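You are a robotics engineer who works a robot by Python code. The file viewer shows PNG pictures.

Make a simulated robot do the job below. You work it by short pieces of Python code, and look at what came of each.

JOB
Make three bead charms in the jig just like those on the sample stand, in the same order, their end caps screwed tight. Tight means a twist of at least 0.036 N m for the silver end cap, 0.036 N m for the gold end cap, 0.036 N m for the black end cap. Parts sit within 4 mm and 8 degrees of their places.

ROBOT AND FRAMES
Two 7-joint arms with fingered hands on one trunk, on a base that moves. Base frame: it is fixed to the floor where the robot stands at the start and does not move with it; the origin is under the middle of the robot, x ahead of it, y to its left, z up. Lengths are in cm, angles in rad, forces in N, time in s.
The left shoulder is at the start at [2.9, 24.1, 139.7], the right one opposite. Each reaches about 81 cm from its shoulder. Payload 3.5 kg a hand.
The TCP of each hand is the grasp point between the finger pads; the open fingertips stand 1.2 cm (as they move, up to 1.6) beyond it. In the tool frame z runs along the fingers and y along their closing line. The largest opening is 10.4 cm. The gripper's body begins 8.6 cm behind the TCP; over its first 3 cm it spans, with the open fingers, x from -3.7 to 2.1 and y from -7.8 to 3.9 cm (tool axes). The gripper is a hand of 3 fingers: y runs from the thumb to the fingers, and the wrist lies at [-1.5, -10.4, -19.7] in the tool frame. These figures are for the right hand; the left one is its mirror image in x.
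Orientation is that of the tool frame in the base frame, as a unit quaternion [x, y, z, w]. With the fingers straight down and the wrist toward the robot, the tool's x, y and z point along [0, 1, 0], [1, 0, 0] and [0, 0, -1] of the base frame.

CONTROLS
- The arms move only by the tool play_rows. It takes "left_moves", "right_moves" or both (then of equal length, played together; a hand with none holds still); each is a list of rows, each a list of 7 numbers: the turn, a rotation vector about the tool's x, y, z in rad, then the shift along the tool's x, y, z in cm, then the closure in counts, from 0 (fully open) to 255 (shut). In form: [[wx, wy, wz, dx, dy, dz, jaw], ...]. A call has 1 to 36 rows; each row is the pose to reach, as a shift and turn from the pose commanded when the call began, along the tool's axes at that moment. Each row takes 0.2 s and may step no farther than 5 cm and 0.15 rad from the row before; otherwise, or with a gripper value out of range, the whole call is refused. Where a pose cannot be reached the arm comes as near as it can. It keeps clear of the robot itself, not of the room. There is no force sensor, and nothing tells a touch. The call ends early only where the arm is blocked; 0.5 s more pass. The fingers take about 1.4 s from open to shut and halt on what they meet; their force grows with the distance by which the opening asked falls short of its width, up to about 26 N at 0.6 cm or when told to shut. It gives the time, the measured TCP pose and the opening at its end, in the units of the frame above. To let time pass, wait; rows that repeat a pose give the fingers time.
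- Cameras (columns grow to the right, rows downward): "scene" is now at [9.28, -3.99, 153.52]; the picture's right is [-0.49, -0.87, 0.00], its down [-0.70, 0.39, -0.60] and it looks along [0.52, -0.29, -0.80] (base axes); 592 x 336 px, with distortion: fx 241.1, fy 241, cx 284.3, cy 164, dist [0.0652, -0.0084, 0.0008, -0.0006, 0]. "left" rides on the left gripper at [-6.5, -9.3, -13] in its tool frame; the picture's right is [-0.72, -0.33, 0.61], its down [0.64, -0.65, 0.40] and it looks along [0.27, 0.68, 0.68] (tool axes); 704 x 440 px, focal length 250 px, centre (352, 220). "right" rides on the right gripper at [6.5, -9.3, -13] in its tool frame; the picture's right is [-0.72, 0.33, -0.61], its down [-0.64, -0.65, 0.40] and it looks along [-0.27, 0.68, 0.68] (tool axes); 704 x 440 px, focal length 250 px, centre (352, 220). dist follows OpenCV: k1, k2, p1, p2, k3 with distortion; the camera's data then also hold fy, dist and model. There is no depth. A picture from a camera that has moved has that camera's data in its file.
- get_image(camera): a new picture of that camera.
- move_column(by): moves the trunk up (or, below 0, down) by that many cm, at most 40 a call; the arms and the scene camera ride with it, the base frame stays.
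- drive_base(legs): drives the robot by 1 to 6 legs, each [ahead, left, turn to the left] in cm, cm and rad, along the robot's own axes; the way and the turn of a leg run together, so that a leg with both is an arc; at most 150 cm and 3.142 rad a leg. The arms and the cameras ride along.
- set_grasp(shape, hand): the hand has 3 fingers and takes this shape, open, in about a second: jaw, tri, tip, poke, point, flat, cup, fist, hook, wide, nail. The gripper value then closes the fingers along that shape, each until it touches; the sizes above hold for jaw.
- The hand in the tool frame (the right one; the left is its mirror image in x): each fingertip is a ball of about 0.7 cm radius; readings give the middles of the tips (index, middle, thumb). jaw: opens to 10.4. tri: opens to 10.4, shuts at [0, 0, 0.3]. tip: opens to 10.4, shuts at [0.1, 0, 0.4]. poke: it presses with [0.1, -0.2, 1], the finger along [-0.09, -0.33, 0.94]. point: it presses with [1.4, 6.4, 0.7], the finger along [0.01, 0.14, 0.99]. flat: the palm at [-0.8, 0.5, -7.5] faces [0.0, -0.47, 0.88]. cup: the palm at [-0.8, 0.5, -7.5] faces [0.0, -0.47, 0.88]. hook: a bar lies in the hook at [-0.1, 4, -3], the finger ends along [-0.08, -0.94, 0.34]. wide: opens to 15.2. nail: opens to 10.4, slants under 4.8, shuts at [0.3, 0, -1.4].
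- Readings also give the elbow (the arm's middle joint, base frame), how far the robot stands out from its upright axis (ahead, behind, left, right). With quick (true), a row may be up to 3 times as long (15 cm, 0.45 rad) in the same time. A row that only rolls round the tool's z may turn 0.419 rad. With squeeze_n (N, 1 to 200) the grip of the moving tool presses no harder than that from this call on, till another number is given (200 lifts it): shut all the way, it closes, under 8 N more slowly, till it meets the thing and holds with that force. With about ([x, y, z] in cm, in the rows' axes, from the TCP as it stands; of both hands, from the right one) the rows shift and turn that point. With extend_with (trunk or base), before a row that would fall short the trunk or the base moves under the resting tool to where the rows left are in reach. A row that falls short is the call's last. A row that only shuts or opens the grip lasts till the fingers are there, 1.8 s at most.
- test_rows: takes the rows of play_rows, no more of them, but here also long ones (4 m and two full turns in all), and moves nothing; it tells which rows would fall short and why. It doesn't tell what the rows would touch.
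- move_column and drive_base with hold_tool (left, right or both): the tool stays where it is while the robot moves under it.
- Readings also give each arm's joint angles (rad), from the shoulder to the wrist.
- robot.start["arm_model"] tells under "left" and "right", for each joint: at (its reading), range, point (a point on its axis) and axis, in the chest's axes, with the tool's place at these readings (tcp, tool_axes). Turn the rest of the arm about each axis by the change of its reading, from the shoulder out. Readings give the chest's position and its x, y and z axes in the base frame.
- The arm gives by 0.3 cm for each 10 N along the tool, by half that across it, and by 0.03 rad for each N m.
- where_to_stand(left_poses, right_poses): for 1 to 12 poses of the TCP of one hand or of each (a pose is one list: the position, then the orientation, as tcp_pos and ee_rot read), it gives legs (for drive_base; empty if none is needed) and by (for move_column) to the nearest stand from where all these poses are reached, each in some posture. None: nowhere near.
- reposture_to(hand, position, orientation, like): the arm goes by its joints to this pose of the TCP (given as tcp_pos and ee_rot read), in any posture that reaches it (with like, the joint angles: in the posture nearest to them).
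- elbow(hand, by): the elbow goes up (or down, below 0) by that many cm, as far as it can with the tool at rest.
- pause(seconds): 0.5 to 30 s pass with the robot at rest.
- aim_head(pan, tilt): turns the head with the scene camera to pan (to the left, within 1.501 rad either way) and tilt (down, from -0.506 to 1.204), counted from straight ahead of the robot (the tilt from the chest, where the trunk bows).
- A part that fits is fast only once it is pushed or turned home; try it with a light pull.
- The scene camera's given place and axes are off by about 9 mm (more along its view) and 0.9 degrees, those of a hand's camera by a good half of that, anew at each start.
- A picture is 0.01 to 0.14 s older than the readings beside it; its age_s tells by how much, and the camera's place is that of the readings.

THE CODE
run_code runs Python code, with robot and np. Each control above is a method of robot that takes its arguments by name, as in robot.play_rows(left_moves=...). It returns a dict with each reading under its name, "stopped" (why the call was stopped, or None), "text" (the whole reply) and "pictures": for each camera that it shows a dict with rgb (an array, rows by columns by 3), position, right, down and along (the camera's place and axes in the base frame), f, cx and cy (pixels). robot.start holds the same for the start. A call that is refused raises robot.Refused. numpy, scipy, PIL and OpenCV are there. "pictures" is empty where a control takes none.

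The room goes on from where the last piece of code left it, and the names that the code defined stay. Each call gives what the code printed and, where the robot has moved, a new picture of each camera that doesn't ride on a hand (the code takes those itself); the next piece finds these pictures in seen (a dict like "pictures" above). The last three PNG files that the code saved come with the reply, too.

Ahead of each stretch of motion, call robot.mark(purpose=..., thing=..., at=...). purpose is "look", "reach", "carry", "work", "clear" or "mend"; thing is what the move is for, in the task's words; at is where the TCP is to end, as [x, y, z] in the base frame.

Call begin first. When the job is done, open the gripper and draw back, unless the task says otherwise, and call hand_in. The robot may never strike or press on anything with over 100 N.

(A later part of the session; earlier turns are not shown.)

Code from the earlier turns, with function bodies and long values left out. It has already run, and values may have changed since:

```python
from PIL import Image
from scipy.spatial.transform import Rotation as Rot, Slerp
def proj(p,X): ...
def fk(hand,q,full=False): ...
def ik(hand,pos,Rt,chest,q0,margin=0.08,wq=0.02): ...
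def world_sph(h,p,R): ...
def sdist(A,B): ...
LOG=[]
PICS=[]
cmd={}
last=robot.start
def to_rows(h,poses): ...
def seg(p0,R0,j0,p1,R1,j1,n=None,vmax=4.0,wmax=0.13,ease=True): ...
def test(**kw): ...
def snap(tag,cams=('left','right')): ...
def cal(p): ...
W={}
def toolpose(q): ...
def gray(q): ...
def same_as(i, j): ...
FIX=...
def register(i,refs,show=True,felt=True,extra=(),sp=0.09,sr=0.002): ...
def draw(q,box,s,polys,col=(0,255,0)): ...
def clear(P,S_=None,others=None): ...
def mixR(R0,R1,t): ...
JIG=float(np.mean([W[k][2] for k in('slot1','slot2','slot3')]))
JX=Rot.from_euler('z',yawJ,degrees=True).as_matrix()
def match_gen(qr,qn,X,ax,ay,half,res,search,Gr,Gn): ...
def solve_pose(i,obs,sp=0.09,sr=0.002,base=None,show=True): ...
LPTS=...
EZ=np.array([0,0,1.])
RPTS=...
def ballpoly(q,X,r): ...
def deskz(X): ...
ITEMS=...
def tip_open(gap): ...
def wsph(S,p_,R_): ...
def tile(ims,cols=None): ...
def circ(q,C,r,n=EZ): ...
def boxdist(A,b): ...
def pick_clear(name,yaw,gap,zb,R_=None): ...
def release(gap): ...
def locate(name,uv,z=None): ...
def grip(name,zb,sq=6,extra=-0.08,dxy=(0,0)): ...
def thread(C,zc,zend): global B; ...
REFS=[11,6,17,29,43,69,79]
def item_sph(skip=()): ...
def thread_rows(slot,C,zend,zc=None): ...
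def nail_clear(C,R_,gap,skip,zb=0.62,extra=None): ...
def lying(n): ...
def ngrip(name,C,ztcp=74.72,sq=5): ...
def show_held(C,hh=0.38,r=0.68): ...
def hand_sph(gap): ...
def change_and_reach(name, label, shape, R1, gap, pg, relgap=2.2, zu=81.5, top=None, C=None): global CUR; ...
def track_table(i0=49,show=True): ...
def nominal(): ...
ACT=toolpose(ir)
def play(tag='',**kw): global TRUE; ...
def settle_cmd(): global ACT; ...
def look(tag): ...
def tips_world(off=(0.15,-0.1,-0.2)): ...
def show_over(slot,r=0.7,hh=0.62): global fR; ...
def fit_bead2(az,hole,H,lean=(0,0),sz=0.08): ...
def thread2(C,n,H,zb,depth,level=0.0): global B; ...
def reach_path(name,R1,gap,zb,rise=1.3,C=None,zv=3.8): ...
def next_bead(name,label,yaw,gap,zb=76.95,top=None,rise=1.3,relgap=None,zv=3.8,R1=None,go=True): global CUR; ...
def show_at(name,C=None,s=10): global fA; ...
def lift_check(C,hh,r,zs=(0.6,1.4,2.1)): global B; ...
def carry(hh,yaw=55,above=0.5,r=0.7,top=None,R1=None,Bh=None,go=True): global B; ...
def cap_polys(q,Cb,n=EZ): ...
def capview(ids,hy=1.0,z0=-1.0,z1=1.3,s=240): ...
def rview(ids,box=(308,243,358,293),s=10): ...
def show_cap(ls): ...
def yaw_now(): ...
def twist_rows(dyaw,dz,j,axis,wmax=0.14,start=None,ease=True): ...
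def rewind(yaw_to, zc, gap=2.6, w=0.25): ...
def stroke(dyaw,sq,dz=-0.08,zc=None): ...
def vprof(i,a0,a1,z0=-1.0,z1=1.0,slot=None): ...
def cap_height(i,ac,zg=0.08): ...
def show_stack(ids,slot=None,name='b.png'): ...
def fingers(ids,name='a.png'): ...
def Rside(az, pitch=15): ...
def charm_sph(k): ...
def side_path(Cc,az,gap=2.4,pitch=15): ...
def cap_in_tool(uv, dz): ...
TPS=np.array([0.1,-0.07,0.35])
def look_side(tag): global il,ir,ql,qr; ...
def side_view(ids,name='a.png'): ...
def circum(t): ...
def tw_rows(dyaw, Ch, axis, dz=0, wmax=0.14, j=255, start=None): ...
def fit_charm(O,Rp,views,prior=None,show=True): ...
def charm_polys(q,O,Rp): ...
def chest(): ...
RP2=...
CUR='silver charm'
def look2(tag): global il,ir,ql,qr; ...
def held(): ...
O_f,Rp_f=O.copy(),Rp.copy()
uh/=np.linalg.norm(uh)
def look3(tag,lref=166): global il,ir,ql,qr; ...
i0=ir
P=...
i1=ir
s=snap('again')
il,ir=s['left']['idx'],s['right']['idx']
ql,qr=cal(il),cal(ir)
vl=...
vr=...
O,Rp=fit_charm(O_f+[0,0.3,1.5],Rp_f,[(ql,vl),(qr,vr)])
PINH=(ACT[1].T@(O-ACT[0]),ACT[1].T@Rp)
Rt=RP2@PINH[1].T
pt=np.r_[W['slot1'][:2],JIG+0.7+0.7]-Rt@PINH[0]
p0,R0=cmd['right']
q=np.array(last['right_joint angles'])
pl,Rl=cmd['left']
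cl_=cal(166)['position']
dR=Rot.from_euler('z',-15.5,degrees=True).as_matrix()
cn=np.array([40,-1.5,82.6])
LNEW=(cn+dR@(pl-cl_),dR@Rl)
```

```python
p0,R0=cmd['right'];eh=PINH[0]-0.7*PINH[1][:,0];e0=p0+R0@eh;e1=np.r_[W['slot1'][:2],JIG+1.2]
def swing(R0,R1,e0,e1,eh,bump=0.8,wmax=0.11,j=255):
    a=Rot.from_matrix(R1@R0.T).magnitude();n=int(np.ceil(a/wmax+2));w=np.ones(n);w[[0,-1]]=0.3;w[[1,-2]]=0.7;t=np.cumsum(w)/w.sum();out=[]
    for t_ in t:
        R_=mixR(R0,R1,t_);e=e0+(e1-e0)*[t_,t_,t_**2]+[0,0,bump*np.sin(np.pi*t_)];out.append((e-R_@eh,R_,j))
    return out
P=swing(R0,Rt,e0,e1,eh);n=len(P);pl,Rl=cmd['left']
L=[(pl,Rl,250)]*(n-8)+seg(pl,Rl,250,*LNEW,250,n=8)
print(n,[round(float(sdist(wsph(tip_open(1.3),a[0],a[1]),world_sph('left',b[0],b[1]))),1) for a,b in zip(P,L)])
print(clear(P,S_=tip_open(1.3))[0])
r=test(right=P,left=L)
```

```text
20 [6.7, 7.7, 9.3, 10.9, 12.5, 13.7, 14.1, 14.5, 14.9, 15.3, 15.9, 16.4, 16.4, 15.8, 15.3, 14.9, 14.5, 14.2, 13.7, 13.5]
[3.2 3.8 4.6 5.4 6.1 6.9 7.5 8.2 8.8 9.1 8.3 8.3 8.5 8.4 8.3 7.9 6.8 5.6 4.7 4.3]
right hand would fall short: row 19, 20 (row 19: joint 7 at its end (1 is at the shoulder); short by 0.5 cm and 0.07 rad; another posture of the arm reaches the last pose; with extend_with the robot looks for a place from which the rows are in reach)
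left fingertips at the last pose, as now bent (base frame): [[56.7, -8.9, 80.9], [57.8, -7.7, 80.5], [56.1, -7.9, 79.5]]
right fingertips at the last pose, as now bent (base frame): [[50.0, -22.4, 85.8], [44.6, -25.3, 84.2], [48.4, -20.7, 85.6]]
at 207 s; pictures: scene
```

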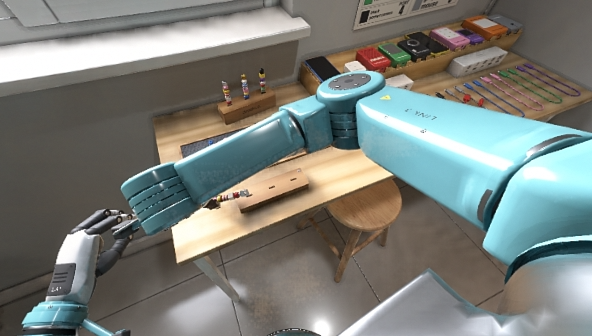

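```python
def swing2(R0,R1,e0,e1,eh,bow,bump=0.8,wmax=0.11,j=255):
    rv=Rot.from_matrix(R1@R0.T).as_rotvec();f=lambda t:Rot.from_rotvec(np.array(bow)*np.sin(np.pi*t)).as_matrix()@Rot.from_rotvec(rv*t).as_matrix()@R0
    ts=np.linspace(0,1,200);c=np.r_[0,np.cumsum([Rot.from_matrix(f(ts[k+1])@f(ts[k]).T).magnitude() for k in range(199)])]
    n=int(np.ceil(c[-1]/wmax+2));w=np.ones(n);w[[0,-1]]=0.3;w[[1,-2]]=0.7;t=np.interp(np.cumsum(w)/w.sum()*c[-1],c,ts);out=[]
    for t_ in t:
        R_=f(t_);e=e0+(e1-e0)*[t_,t_,t_**2]+[0,0,bump*np.sin(np.pi*t_)];out.append((e-R_@eh,R_,j))
    return out
def jpath(P,h='right'):
    q=np.array(last[h+'_joint angles']);o=[]
    for p_,R_,_ in P: q,e=ik(h,p_,R_,chest(),q,margin=0.0,wq=0.05);o.append(q)
    return np.array(o)
for bow in([0,0,0],[0,0,0.4],[0,0,-0.4],[0.3,0.4,0],[-0.3,-0.4,0],[0,0,0.8],[0,0,-0.8]):
    P=swing2(R0,Rt,e0,e1,eh,bow);r=robot.test_rows(right_moves=to_rows('right',P));print(bow,len(P),r['text'].split('\n')[0][:150],jpath(P)[-1].round(2))
for t,rd,c in LOG[-22:]: print(t,rd['right_joint angles'],rd['right_elbow'])
```

```text
[0, 0, 0] 20 right hand would fall short: row 19, 20 (row 19: joint 7 at its end (1 is at the shoulder); short by 0.5 cm and 0.07 rad; another posture of the arm r [-0.34 -0.03 -0.25  2.15 -1.57 -0.13  3.  ]
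[0, 0, 0.4] 21 right hand would fall short: row 20, 21 (row 20: the arm would meet the robot's body; short by 0.6 cm and 0.087 rad; another posture of the arm reache [-0.34 -0.03 -0.25  2.15 -1.57 -0.13  3.  ]
[0, 0, -0.4] 21 right hand would fall short: row 11, 12, 13, 14, 15, 20, 21 (row 11: joint 6, 7 at its end (1 is at the shoulder); short by 0.3 cm and 0.035 rad; anot [-0.34 -0.03 -0.25  2.15 -1.57 -0.13  3.  ]
[0.3, 0.4, 0] 22 right hand would fall short: row 21, 22 (row 21: joint 7 at its end (1 is at the shoulder); short by 0.4 cm and 0.052 rad; another posture of the arm  [-0.34 -0.03 -0.25  2.15 -1.57 -0.13  3.  ]
[-0.3, -0.4, 0] 22 right hand would fall short: row 9, 10, 11, 12, 13, 14, 15, 16, 17, 18, 19, 20, 21, 22 (row 9: joint 6, 7 at its end (1 is at the shoulder); short by  [-0.34 -0.03 -0.25  2.15 -1.57 -0.13  3.  ]
[0, 0, 0.8] 26 every row is in reach [-0.38 -0.37 -0.02  2.06 -1.05  0.3   2.33]
[0, 0, -0.8] 26 right hand would fall short: row 11, 12, 13, 14, 15, 16, 17, 18, 19, 20, 21, 22, 23, 24, 25, 26 (row 11: joint 6, 7 at its end (1 is at the shoulder); [-0.34 -0.03 -0.25  2.15 -1.57 -0.13  3.  ]
twist [0.974, 0.639, -1.047, 2.332, 0.447, -1.724, 1.105] [32.43, -49.86, 95.17]
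pull [0.979, 0.628, -1.044, 2.33, 0.45, -1.737, 1.107] [32.62, -49.51, 95.24]
setdown [0.976, 0.63, -1.047, 2.327, 0.445, -1.73, 1.105] [32.37, -49.92, 95.15]
rewind [1.34, 0.463, -1.168, 1.477, 1.801, -1.782, -1.604] [39.52, -45.27, 101.64]
twist [1.021, 0.651, -1.075, 2.306, 0.511, -1.702, 1.138] [33.09, -50.32, 96.43]
backoff [1.066, 0.59, -1.058, 2.311, 0.546, -1.785, 1.15] [34.55, -48.72, 96.39]
side [0.497, 0.726, -0.504, 1.604, 2.121, -1.007, -0.066] [22.83, -53.04, 90.83]
sidegrip [0.51, 0.737, -0.534, 1.602, 2.136, -0.988, -0.077] [22.63, -53.6, 91.04]
sidegrip [0.503, 0.737, -0.538, 1.62, 2.129, -0.976, -0.07] [22.66, -53.3, 91.13]
up [1.154, 0.501, -0.822, 1.646, 1.669, -1.772, -1.152] [36.92, -46.51, 98.11]
tri [1.155, 0.499, -0.822, 1.646, 1.669, -1.772, -1.15] [36.96, -46.53, 98.45]
reach [1.11, 0.518, -0.86, 1.63, 1.634, -1.707, -1.23] [36.06, -47.17, 97.49]
grip [1.107, 0.518, -0.862, 1.628, 1.632, -1.705, -1.234] [36.18, -47.22, 97.16]
twist [0.909, 0.696, -0.754, 1.997, 1.316, -1.368, -0.445] [31.01, -52.07, 95.27]
ease [0.906, 0.709, -0.749, 2.004, 1.323, -1.368, -0.45] [30.61, -52.29, 95.87]
free [0.958, 0.688, -0.744, 2.014, 1.344, -1.41, -0.403] [31.62, -51.67, 96.17]
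tip [0.958, 0.688, -0.744, 2.014, 1.344, -1.41, -0.403] [31.62, -51.67, 96.17]
reach [1.262, 0.168, -1.56, 1.74, 0.497, -1.95, 1.803] [39.87, -36.27, 97.71]
grip [1.25, 0.166, -1.567, 1.728, 0.485, -1.934, 1.801] [39.59, -36.19, 97.35]
lift [1.286, 0.171, -1.559, 1.763, 0.525, -1.963, 1.81] [40.1, -36.5, 98.15]
reach [1.332, 0.218, -1.658, 1.817, 0.559, -1.888, 1.843] [40.56, -37.94, 99.57]
lift [1.395, 0.206, -1.644, 1.84, 0.627, -1.92, 1.852] [41.46, -37.24, 101.13]
at 207 s; pictures: scene
```

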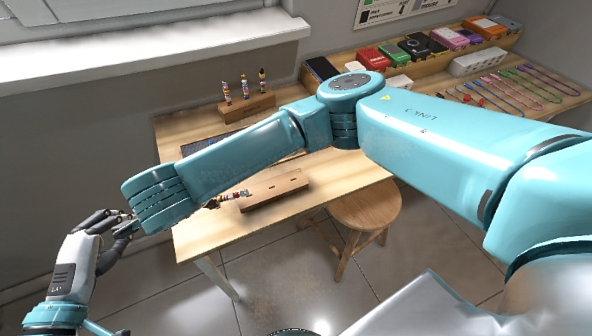

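```python
qn=np.array(last['right_joint angles']);cp,cR=chest();pt=e1-Rt@eh
def fkw(q,h='right'): p_,R_=fk(h,q);return cp+cR@p_,cR@R_
for qs in([-0.35,-0.11,-0.19,2.04,0.17,0.18,1.24],[-0.3,0.1,-0.3,2.1,1.0,0.2,0.5],[-0.2,0.3,-0.4,2.1,2.0,0.3,-0.4],[0,0.6,-0.6,2.2,2.1,0.6,-0.3]):
    qf,e=ik('right',pt,Rt,chest(),np.array(qs),wq=0.05);print('final',qf.round(2),round(e,3))
    Pj=[];
    for t_ in np.linspace(0,1,25)[1:]:
        p_,R_=fkw(qn+(qf-qn)*t_);e_=e0+(e1-e0)*[t_,t_,t_**2]+[0,0,0.8*np.sin(np.pi*t_)];Pj.append((e_-R_@eh,R_,255))
    Pj[-1]=(pt,Rt,255)
    ext=[]
    for rv in([0.06,0,0],[-0.06,0,0],[0,0.06,0],[0,-0.06,0],[0,0,0.1],[0,0,-0.1],[0,0,0]):
        R_=Rot.from_rotvec(rv).as_matrix()@Rt;ext.append((e1-[0,0,1]-R_@eh,R_,255))
    ext.append((pt-[0,0,2.6],Rt,255))
    st=max(Rot.from_matrix(b[1]@a[1].T).magnitude() for a,b in zip(Pj[:-1],Pj[1:]))
    r=robot.test_rows(right_moves=to_rows('right',Pj+ext));print('  step',round(st,3),r['text'].split('\n')[0][:260])
    print('  z az',[int(np.degrees(np.arctan2(a[1][1,2],a[1][0,2]))) for a in Pj[::3]],'pitch',[int(np.degrees(np.arcsin(-a[1][2,2]))) for a in Pj[::3]],'charm elev',[int(np.degrees(np.arcsin((a[1]@PINH[1][:,0])[2]))) for a in Pj[::3]])
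```

```text
final [-0.35 -0.12 -0.19  2.06  0.17  0.17  1.23] 0.0
  step 0.148 every row is in reach
  z az [-157, 128, 117, 108, 98, 84, 67, 50] pitch [83, 66, 45, 26, 9, -2, -8, -8] charm elev [-10, 9, 31, 51, 68, 77, 80, 84]
final [-0.31  0.05 -0.31  2.06  0.99  0.28  0.5 ] 0.0
  step 0.163 right hand would fall short: row 24, 25, 26, 27, 28, 30, 31, 32 (row 24: the arm would meet the robot's body; short by 0.4 cm and 0.157 rad; another posture of the arm reaches the last pose; with extend_with the robot looks for a place from which the rows are 
  z az [-155, 149, 137, 127, 115, 99, 79, 55] pitch [80, 64, 44, 26, 9, -3, -10, -10] charm elev [-12, 6, 28, 51, 71, 85, 84, 85]
final [-0.17  0.36 -0.57  2.06  1.45  0.62  0.21] 0.0
  step 0.173 right hand would fall short: row 24, 25, 26, 27, 28, 30, 31, 32 (row 24: the arm would meet the robot's body; short by 0.4 cm and 0.157 rad; another posture of the arm reaches the last pose; with extend_with the robot looks for a place from which the rows are 
  z az [-154, 157, 144, 134, 121, 104, 82, 57] pitch [79, 62, 43, 24, 8, -4, -12, -11] charm elev [-12, 4, 28, 52, 73, 88, 83, 84]
final [-0.04  0.51 -0.75  2.06  1.57  0.82  0.19] 0.0
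  step 0.174 right hand would fall short: row 24, 25, 26, 27, 28, 30, 31, 32 (row 24: the arm would meet the robot's body; short by 0.4 cm and 0.157 rad; another posture of the arm reaches the last pose; with extend_with the robot looks for a place from which the rows are 
  z az [-153, 159, 146, 135, 122, 105, 82, 57] pitch [79, 62, 43, 25, 8, -4, -12, -11] charm elev [-13, 4, 28, 52, 73, 88, 83, 84]
at 207 s; pictures: scene
```

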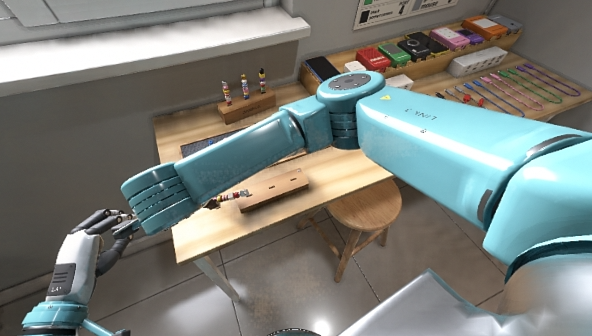

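```python
qf,e=ik('right',pt,Rt,chest(),np.array([-0.35,-0.11,-0.19,2.04,0.17,0.18,1.24]),wq=0.05)
Ra,Rb=fkw(qn)[1],fkw(qf)[1]
def Rj(t): return mixR(R0@Ra.T,Rt@Rb.T,t)@fkw(qn+(qf-qn)*t)[1]
ts=np.linspace(0,1,120);c=np.r_[0,np.cumsum([Rot.from_matrix(Rj(ts[k+1])@Rj(ts[k]).T).magnitude() for k in range(119)])]
n=int(np.ceil(c[-1]/0.125+2));w=np.ones(n);w[[0,-1]]=0.3;w[[1,-2]]=0.7;t=np.interp(np.cumsum(w)/w.sum()*c[-1],c,ts)
P=[]
for t_ in t:
    R_=Rj(t_);e_=e0+(e1-e0)*[t_,t_,t_**2]+[0,0,0.6*np.sin(np.pi*t_)];P.append((e_-R_@eh,R_,255))
L=[(pl,Rl,250)]*(n-12)+seg(pl,Rl,250,*LNEW,250,n=8);L+=[L[-1]]*4
print(n,min(float(sdist(wsph(tip_open(1.3),a[0],a[1]),world_sph('left',b[0],b[1]))) for a,b in zip(P,L)),clear(P,S_=tip_open(1.3))[0].min())
r=test(right=P,left=L)
if r['text'].startswith('every'):
    robot.mark(purpose='mend',thing=CUR,at=[float(v) for v in P[-1][0]]);play('swing',right=P,left=L)
    s=snap('over');il,ir=s['left']['idx'],s['right']['idx'];print(il,ir)
    Image.fromarray(s['left']['rgb']).resize((1408,880),Image.BICUBIC).save('a.png');Image.fromarray(s['right']['rgb']).resize((1408,880),Image.BICUBIC).save('b.png')
```

```text
26 6.890868397703741 3.1
every row is in reach
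left fingertips at the last pose, as now bent (base frame): [[56.7, -8.9, 80.9], [57.8, -7.7, 80.5], [56.1, -7.9, 79.5]]
right fingertips at the last pose, as now bent (base frame): [[50.0, -22.4, 85.8], [44.6, -25.3, 84.2], [48.4, -20.7, 85.6]]
swing left t 213.6 pos [56.42 -8.02 80.39] err [-0.052 -0.188 -0.167] roterr [-0.001  0.003  0.001] gap 0.27 q [0.389, 0.499, -0.745, 1.777, -0.906, 0.017, 1.597]
swing right t 213.6 pos [ 49.   -21.83  85.58] err [-0.071  0.058  0.017] roterr [-0.001  0.003  0.001] gap 0.6 q [0.892, 0.721, -1.887, 2.061, 1.974, 1.642, 0.356]
180 181
at 214 s; pictures: scene, a.png, b.png
```

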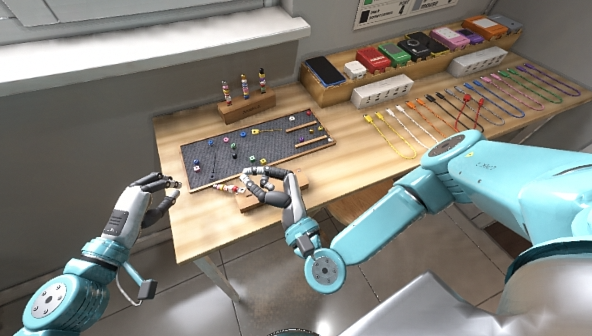

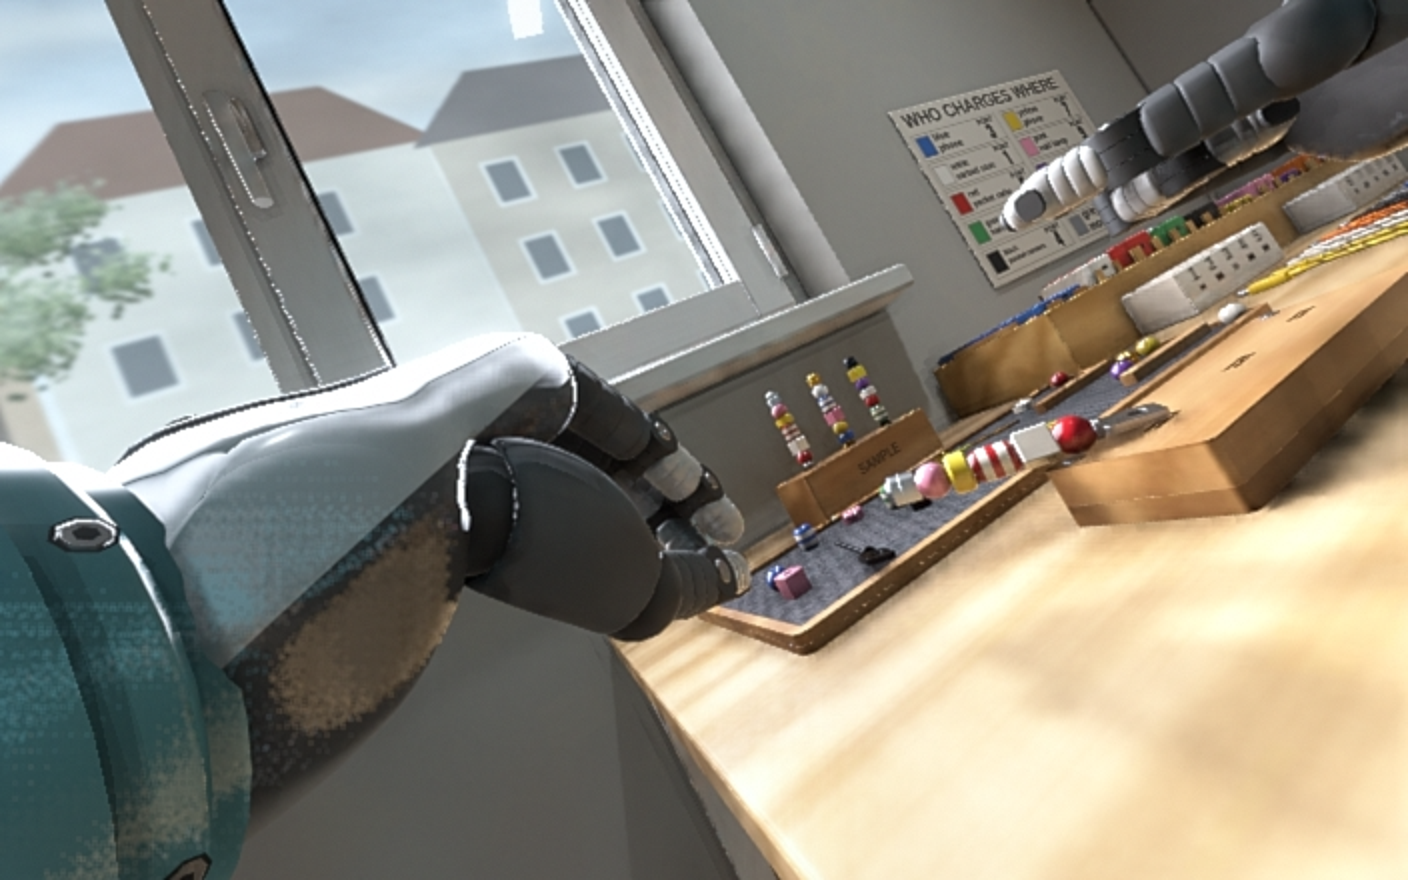

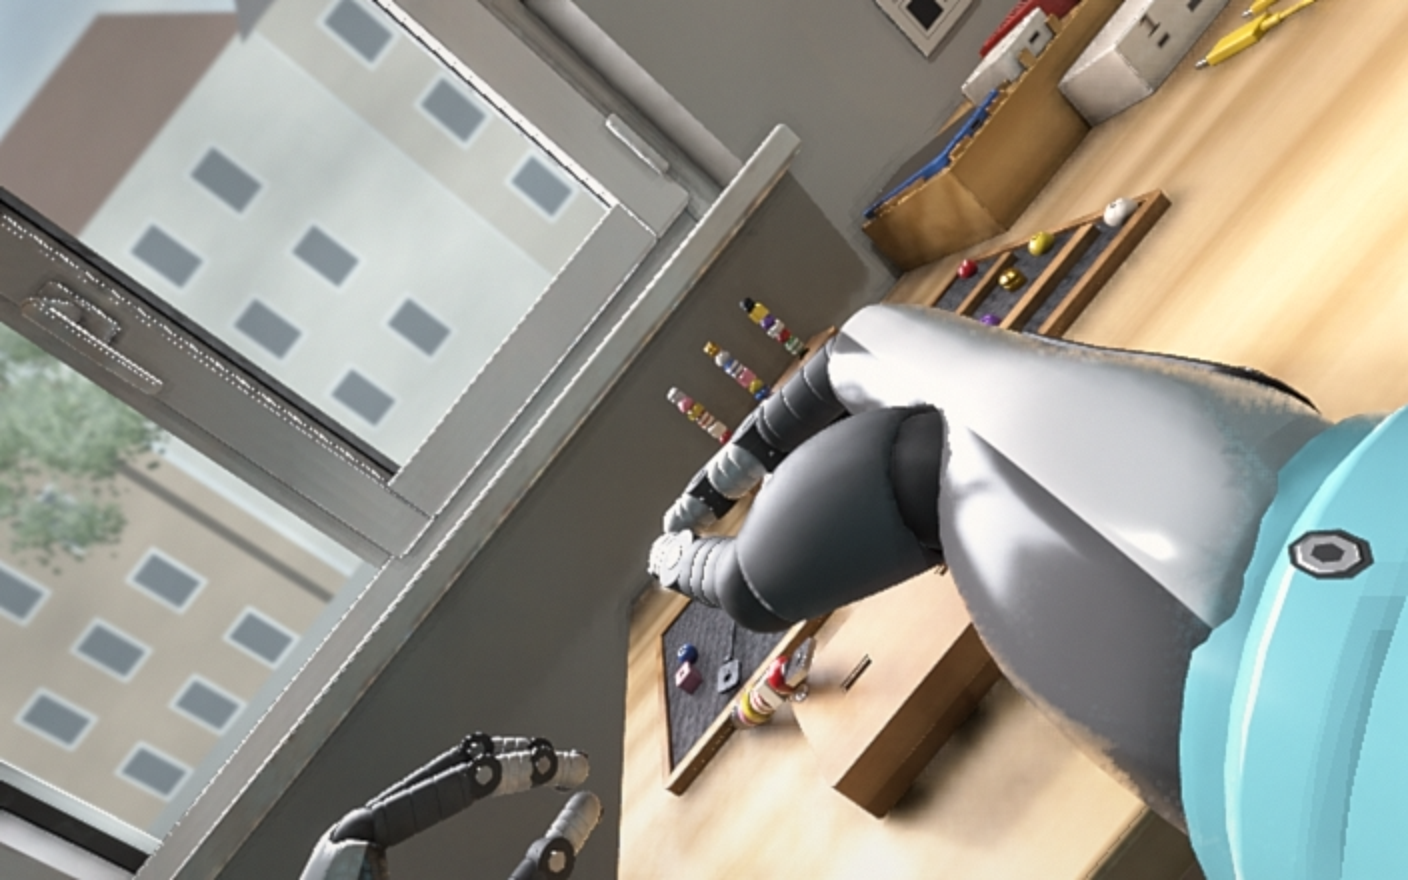

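```python
print(last['right_fingertips'],last['right_elbow'],last['t'],PICS[180].get('age_s'),PICS[181].get('age_s'));print(last['text'][:2500])
s=snap('fallen2');il,ir=s['left']['idx'],s['right']['idx'];print(il,ir)
Image.fromarray(tile([draw(s['left'],(400,170,640,330),4,[]),draw(PICS[180],(400,170,640,330),4,[])])).save('a.png');Image.fromarray(tile([draw(s['right'],(300,240,480,420),5,[]),draw(PICS[181],(300,240,480,420),5,[])])).save('b.png')
q=seen['scene'];Image.fromarray(q['rgb'][150:220,180:280]).resize((1200,840),Image.BICUBIC).save('c.png')
```

```text
[[0.11, 0.74, 0.4], [-0.93, -0.35, -5.35], [0.07, -1.14, 0.22]] [28.49, -51.92, 93.06] 213.6 0.041 0.049
t: 213.6
left_tcp_pos: [56.42, -8.02, 80.39]
left_ee_rot: [0.802, 0.39, 0.093, 0.444]
left_finger_gap: 0.27
left_shape: jaw
left_fingertips: [[-0.63, 0.76, 0.35], [1.08, 0.86, 0.4], [-0.01, -0.88, 0.21]]
left_joint angles: [0.389, 0.499, -0.745, 1.777, -0.906, 0.017, 1.597]
left_elbow: [20.66, 26.84, 85.86]
right_tcp_pos: [49.0, -21.83, 85.58]
right_ee_rot: [0.624, 0.243, 0.703, -0.238]
right_finger_gap: 0.6
right_shape: tip
right_fingertips: [[0.11, 0.74, 0.4], [-0.93, -0.35, -5.35], [0.07, -1.14, 0.22]]
right_joint angles: [0.892, 0.721, -1.887, 2.061, 1.974, 1.642, 0.356]
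right_elbow: [28.49, -51.92, 93.06]
left joints allow a turn about the tool's z of: [4.538, -2.094]
right joints allow a turn about the tool's z of: [3.84, -3.84]
trunk travel left (down, up): [-22.3, 53.1]
robot x, y, heading: [4.39, -10.08, -0.005]
stands out: [55.0, 24.0, 44.3, 48.8]
chest position: [11.43, -9.94, 112.78]
chest axes: [[0.9803, -0.0013, -0.1975], [0.0013, 1.0, -0.0001], [0.1975, -0.0002, 0.9803]]
head pan, tilt: [-0.511, 0.929]
182 183
at 214 s; pictures: a.png, b.png, c.png
```

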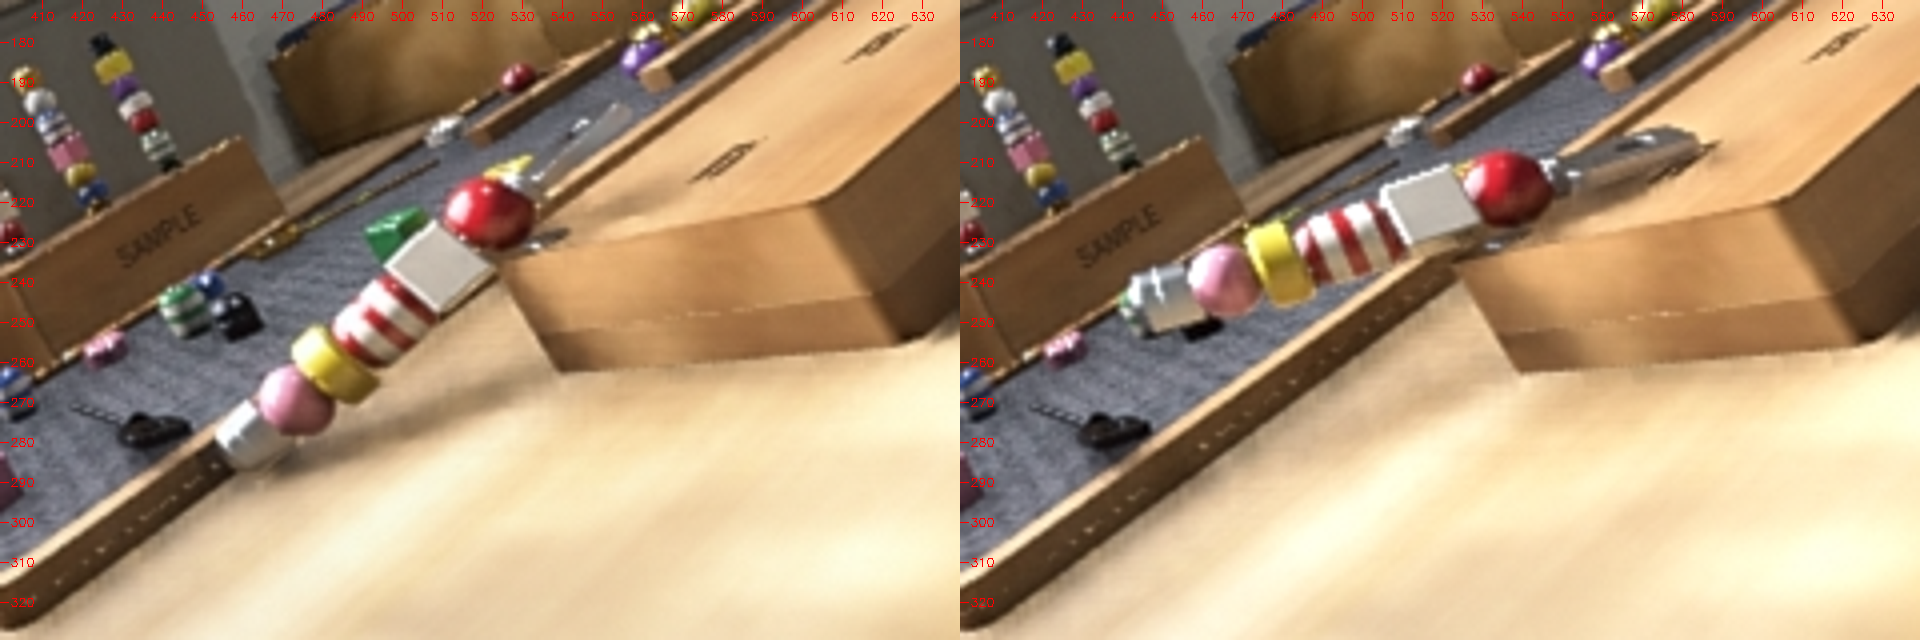

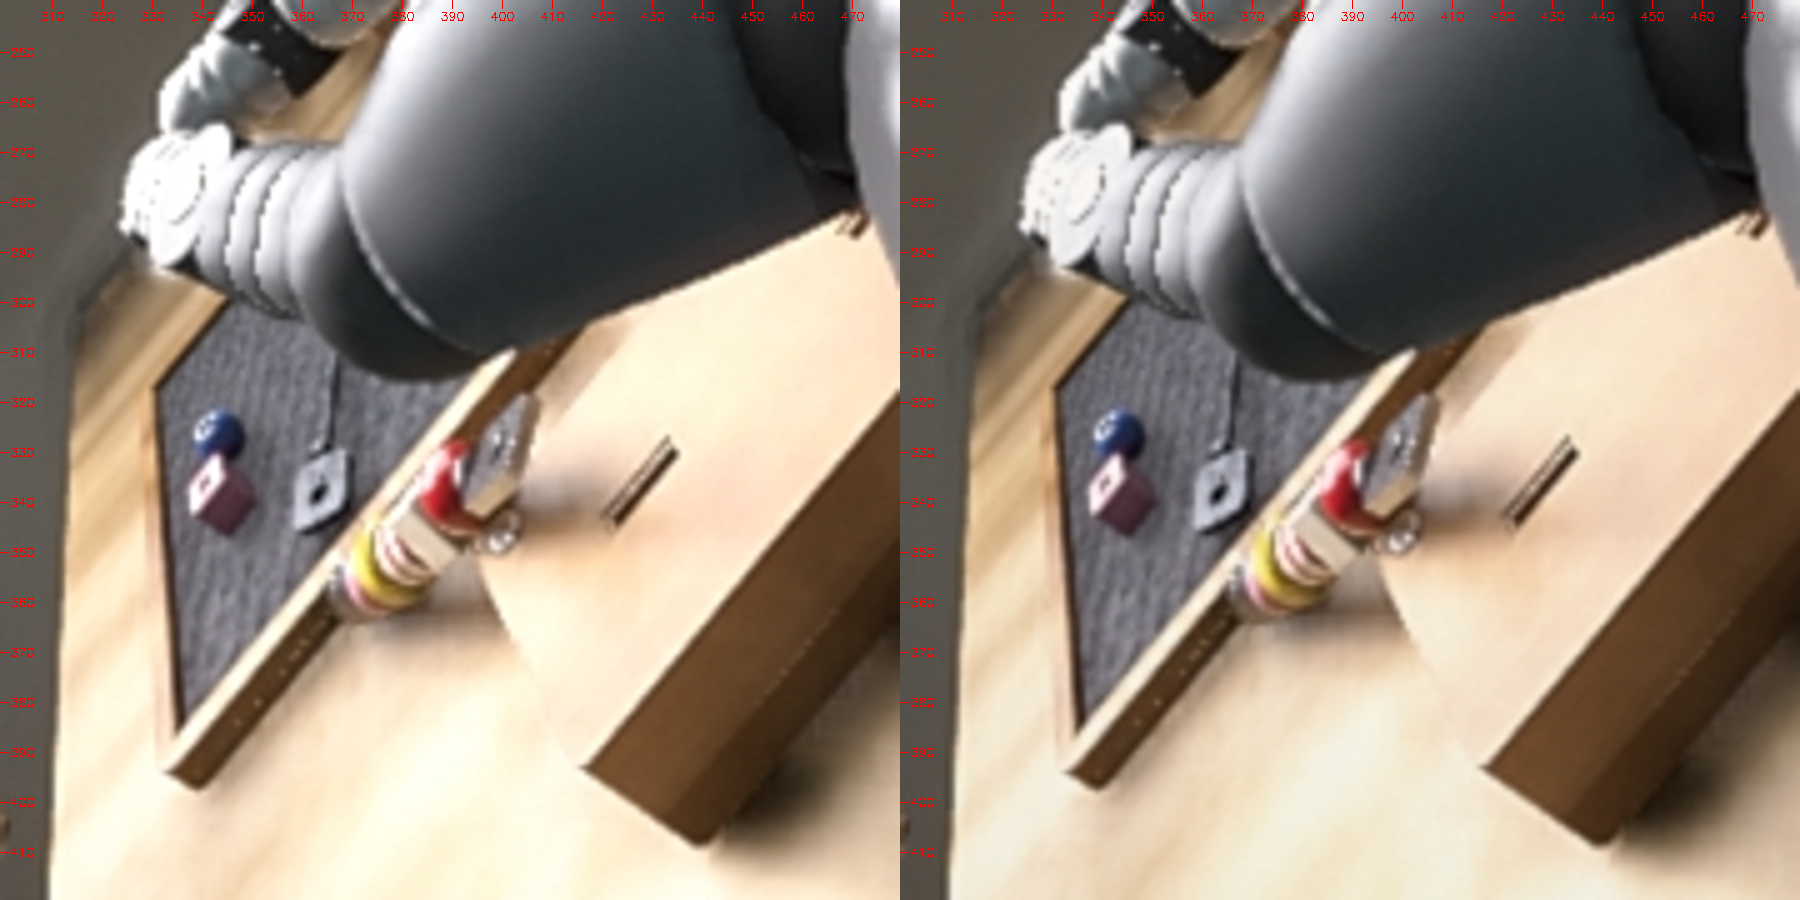

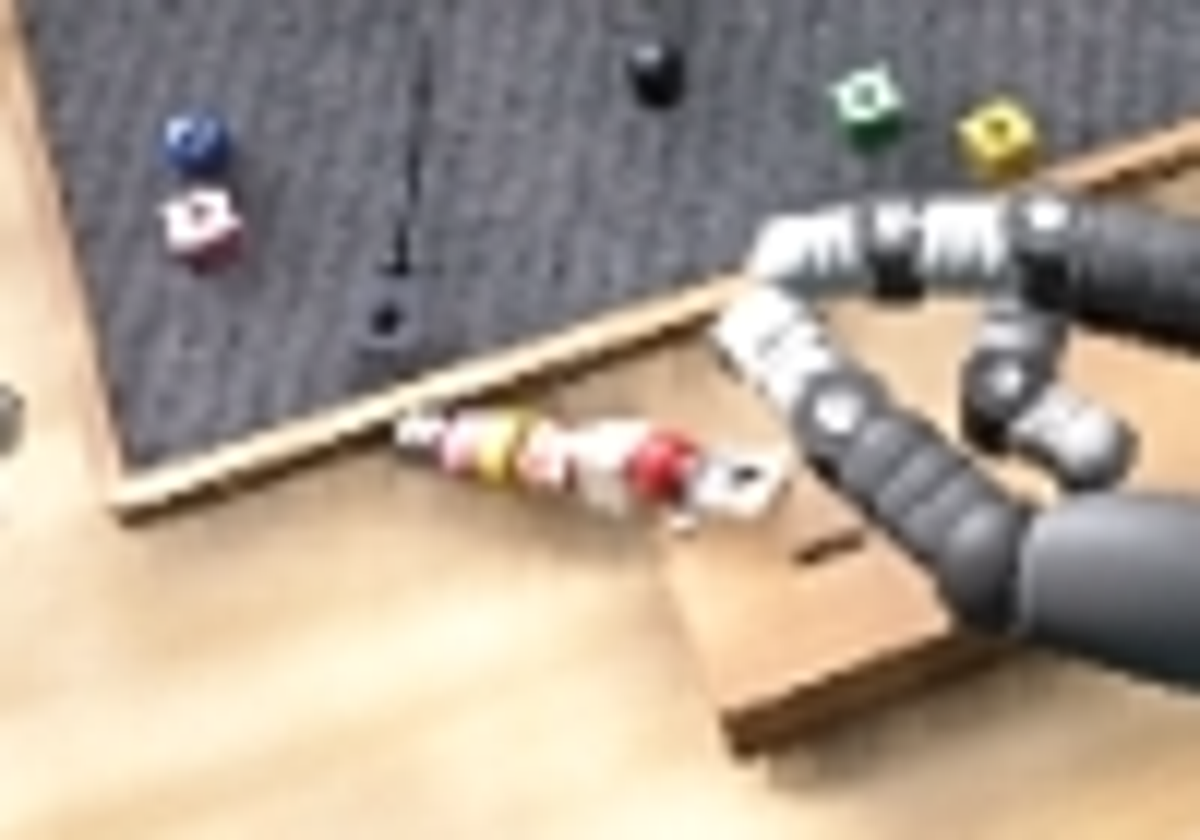

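```python
ql,qr=cal(il),cal(ir)
def slot_poly(q,s,hx=0.26,hy=0.88): return proj(q,[W[s]+JX@np.array([a*hx,b*hy,0]) for a,b in((1,1),(1,-1),(-1,-1),(-1,1))])
def marks(q): return [slot_poly(q,s) for s in('slot1','slot2','slot3')]+[circ(q,W['screwL'],0.35),circ(q,W['screwR'],0.35)]+[ballpoly(q,W[k],0.68) for k in ITEMS if 'round' in k]+[circ(q,W[k],0.25) for k in ITEMS if 'cube' in k or 'disc' in k]
Image.fromarray(draw(ql,(440,140,670,300),8,marks(ql))).save('a.png');Image.fromarray(draw(qr,(325,275,480,400),10,marks(qr))).save('b.png')
print(ql['position'],qr['position']); print(np.round(LPTS,1).tolist()); print([(np.round(a,1).tolist(),b,c) for a,b,c in RPTS]); print(FIX,REFS)
```

```text
[40.207 -1.456 82.491] [ 32.313 -23.265  89.965]
[[49.2, -21.5, 77.4], [48.7, -27.0, 77.4], [48.1, -32.4, 77.4], [51.1, -19.4, 77.4], [49.6, -34.9, 77.4], [59.1, -26.7, 76.9], [68.7, -23.3, 76.4], [57.4, -38.6, 76.4], [56.4, -48.0, 76.4], [63.7, -39.4, 76.4], [77.8, -28.6, 86.9], [77.9, -34.0, 86.9], [78.1, -39.5, 86.9], [59.0, -16.0, 76.3], [47.1, -18.3, 77.4], [46.8, -18.2, 75.4], [51.2, -18.5, 75.4], [55.9, -10.2, 76.4], [57.3, -10.0, 75.4], [52.4, -46.8, 76.4], [75.8, -24.8, 79.5], [92.0, 0.1, 138.5], [92.2, 2.5, 129.2], [92.9, 8.9, 153.9], [89.0, -29.6, 106.0], [88.3, -37.1, 95.5], [86.5, -54.9, 115.0], [505.6, 5.8, 455.3], [548.6, 5.6, 393.5], [488.9, -155.9, 448.0], [530.6, -170.2, 381.9], [531.2, 163.7, 372.4], [459.2, 323.7, 344.7]]
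[([47.1, -18.3, 75.2], 0.45, 0.04), ([77.8, -28.6, 86.4], 1.1, 0.1), ([77.8, -28.6, 83.9], 1.1, 0.1), ([77.8, -28.6, 81.4], 1.1, 0.1), ([77.9, -34.0, 86.4], 1.1, 0.1), ([77.9, -34.0, 83.9], 1.1, 0.1), ([77.9, -34.0, 81.4], 1.1, 0.1), ([78.1, -39.5, 86.4], 1.1, 0.1), ([78.1, -39.5, 83.9], 1.1, 0.1), ([78.1, -39.5, 81.4], 1.1, 0.1), ([75.7, -25.6, 79.6], 0.8, 0.08), ([75.0, -32.7, 77.9], 1.2, 0.08)]
{'pinkcube': 0.42, 'greencube': 0.42, 'yellowcube': 0.42, 'pinkdisc': 0.42, 'bluedisc': 0.42, 'whitedisc': 0.42, 'blackeye': 0.42, 'goldeye': 0.42, 'slot2': 1.1, 'slot3': 1.1, 'screwL': 0.55, 'screwR': 0.55} [11, 6, 17, 29, 43, 69, 79]
at 214 s; pictures: a.png, b.png
```

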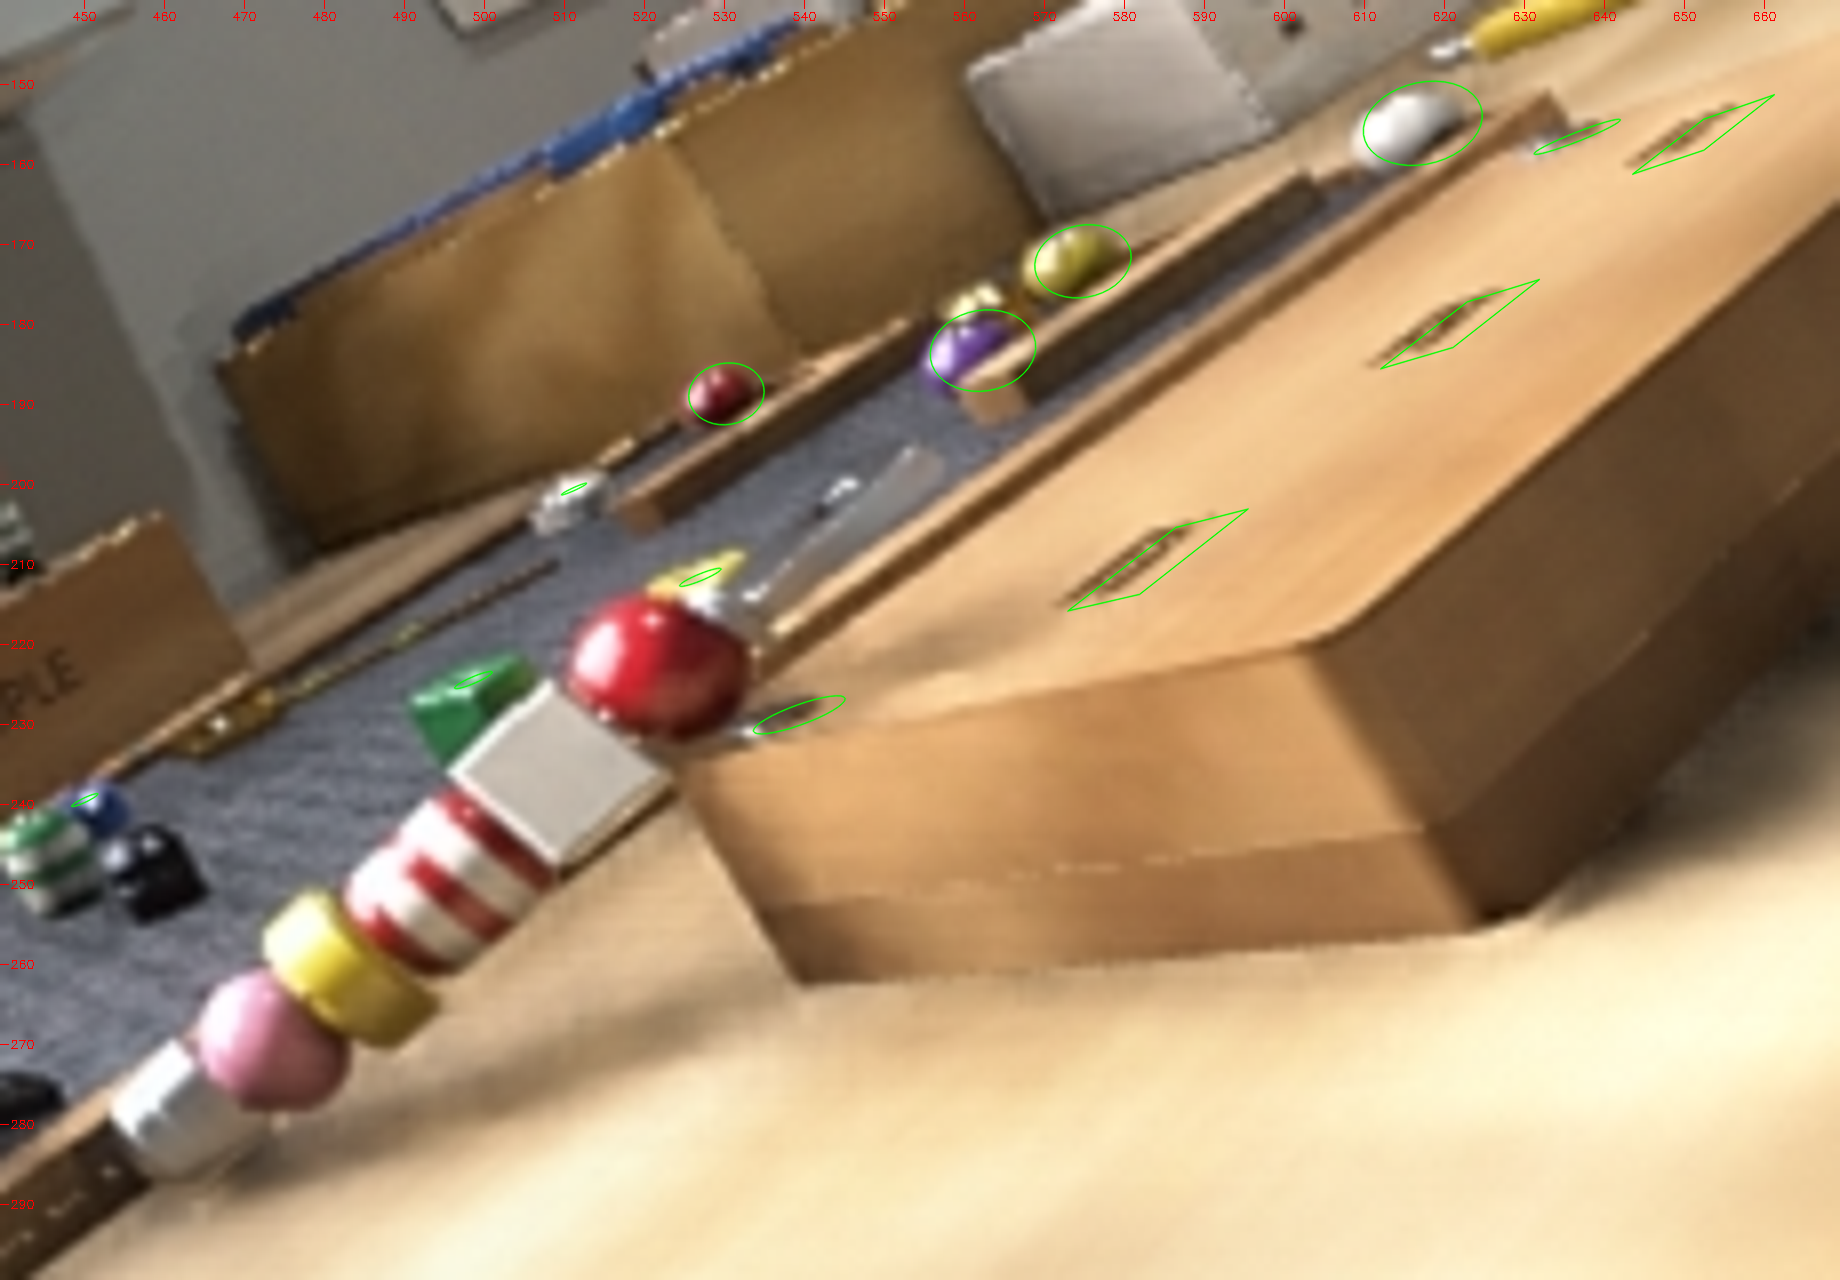

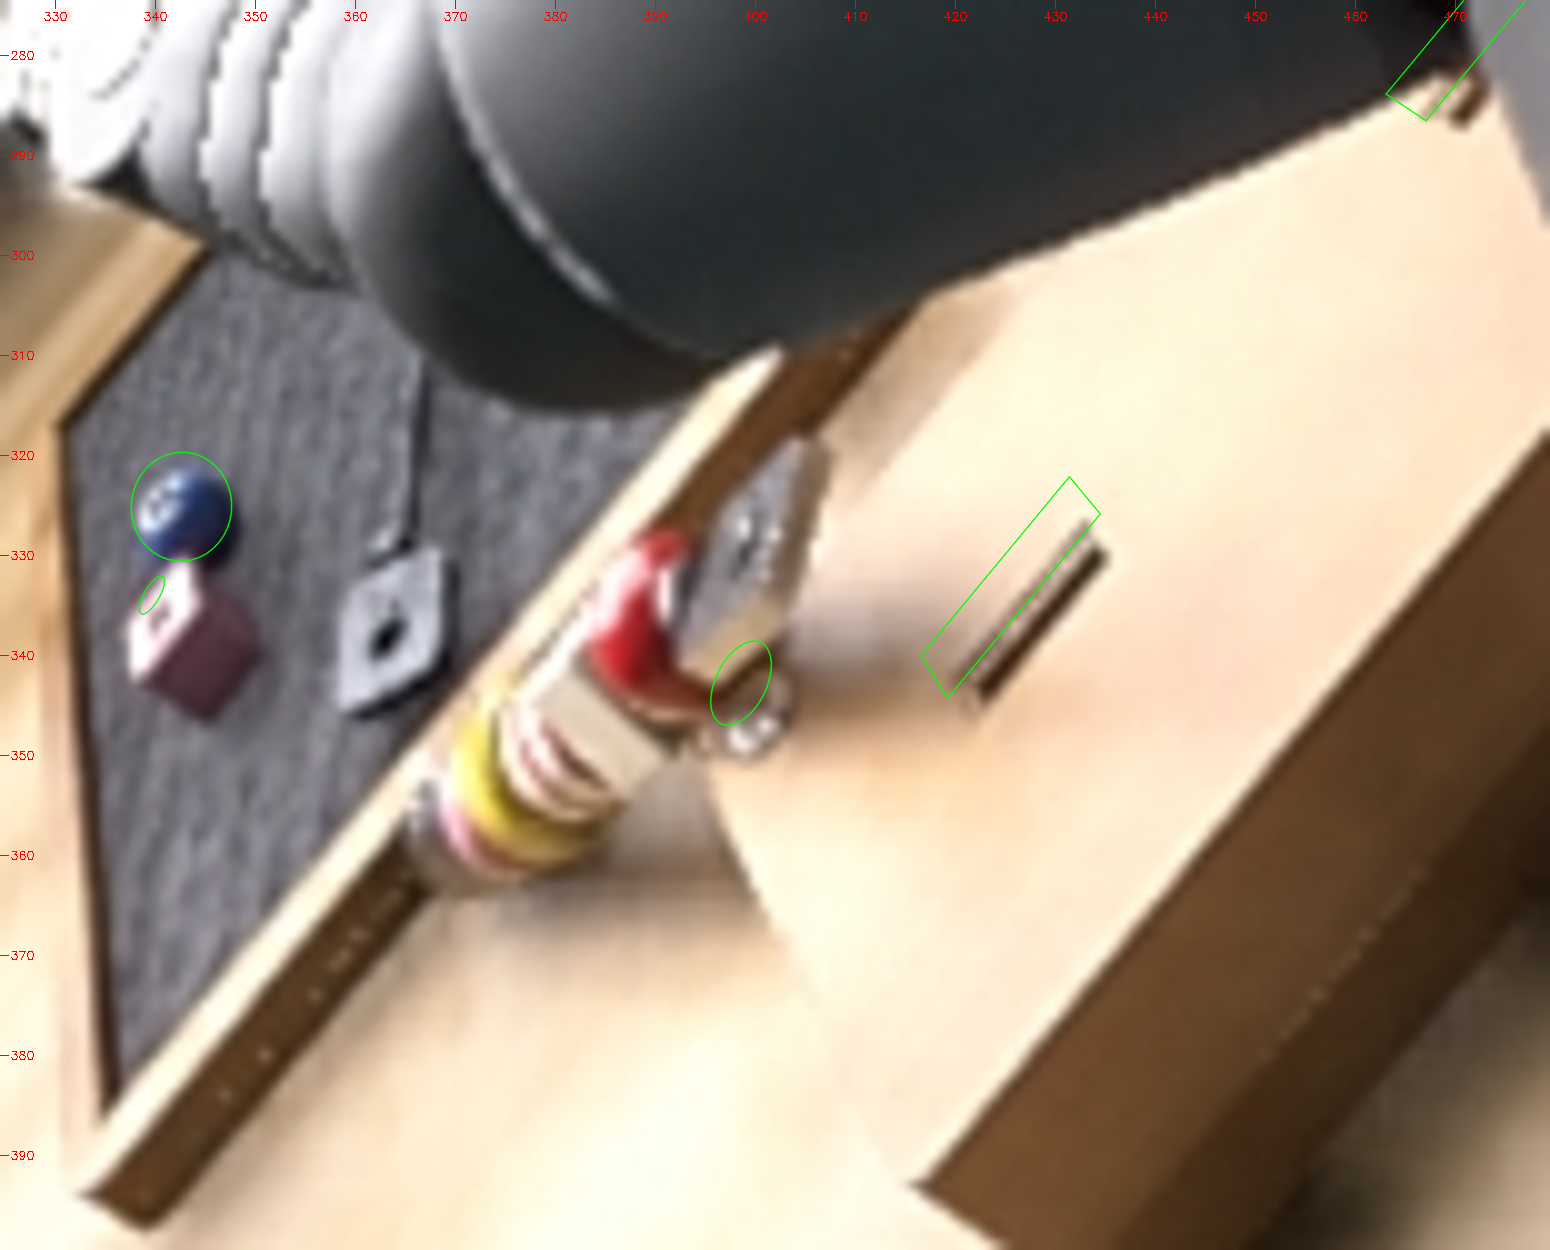

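```python
ex=[(W['slot1'],(427.6,336.3),0.5),(W['screwL'],(399.7,346),0.6),(W['pinkcube'],(340.6,335.5),0.6),(W['blackeye'],(363,338),0.6)]
solve_pose(183,ex,sp=0.25,sr=0.004);o=register(183,REFS,extra=ex,sp=0.25,sr=0.004);o=register(183,REFS,sp=0.25,sr=0.004,extra=ex[:1]);same_as(181,183)
print(toolpose(183)[0]-cmd['right'][0],np.degrees(Rot.from_matrix(toolpose(183)[1]@cmd['right'][1].T).as_rotvec()))
ex=[(W['slot1'],(581.8,209.7),0.5),(W['slot2'],(619.3,180.2),0.5),(W['slot3'],(650,156.3),0.5),(W['screwL'],(537,229.7),0.6),(W['screwR'],(634.3,157),0.7),(W['redround2'],(529.3,189.2),0.7),(W['yellowround'],(573.6,172.6),0.7),(W['whiteround'],(615.6,155.3),0.7),(W['greencube'],(497.8,225),0.7)]
solve_pose(182,ex,sp=0.2,sr=0.004)
Gr=np.log(gray(PICS[20])+10);Gn=np.log(gray(PICS[182])+10)
for it in range(2):
    obs=list(ex)
    for X_,h,res in RPTS[1:]:
        m=match_gen(cal(20),cal(182),X_,JX[:,1],EZ,h,res,res*8,Gr,Gn)
        if m and m[1]>0.8: obs.append((X_,m[0],0.3))
    for k in('slot1','slot2','slot3'):
        for j in (20,11,17,29):
            m=match_gen(cal(j),cal(182),W[k],JX[:,0],JX[:,1],1.1,0.05,0.4,np.log(gray(PICS[j])+10),Gn)
            if m and m[1]>0.6:
                obs.append((W[k],m[0],0.3))
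                if it: print(k,j,m)
    solve_pose(182,obs,sp=0.2,sr=0.004)
same_as(180,182);ql,qr=cal(182),cal(183)
Image.fromarray(draw(ql,(440,140,670,300),8,marks(ql))).save('a.png');Image.fromarray(draw(qr,(325,275,480,400),8,marks(qr))).save('b.png')
```

```text
reg 183 right 4 med 0.3 max 0.51 [-0.08  -0.165  0.147] [ 0.121 -1.096 -0.385]
reg 183 right 5 med err 0.44 max 3.99 [-0.113 -0.238  0.051] [-1.441 -1.13  -0.591]
reg 183 right 1 med err 0.05 max 0.05 [-0.11  -0.166  0.105] [ 0.897 -0.632  0.019]
[0.028 0.065 0.191] [-0.129  0.015  0.057]
reg 182 left 9 med 0.16 max 0.54 [ 0.111 -0.013 -0.056] [2.041 0.052 1.833]
reg 182 left 17 med 0.27 max 0.96 [ 0.091  0.013 -0.057] [0.898 0.584 0.501]
slot1 20 (array([581.591, 209.427]), 0.8846938014030457)
slot1 29 (array([582.127, 209.292]), 0.6869299411773682)
slot2 20 (array([619.483, 180.095]), 0.9504517912864685)
slot2 29 (array([619.91 , 179.821]), 0.878827691078186)
slot3 20 (array([650.081, 156.312]), 0.9355905055999756)
reg 182 left 17 med 0.28 max 0.96 [ 0.093  0.014 -0.054] [0.947 0.598 0.492]
at 214 s; pictures: a.png, b.png
```

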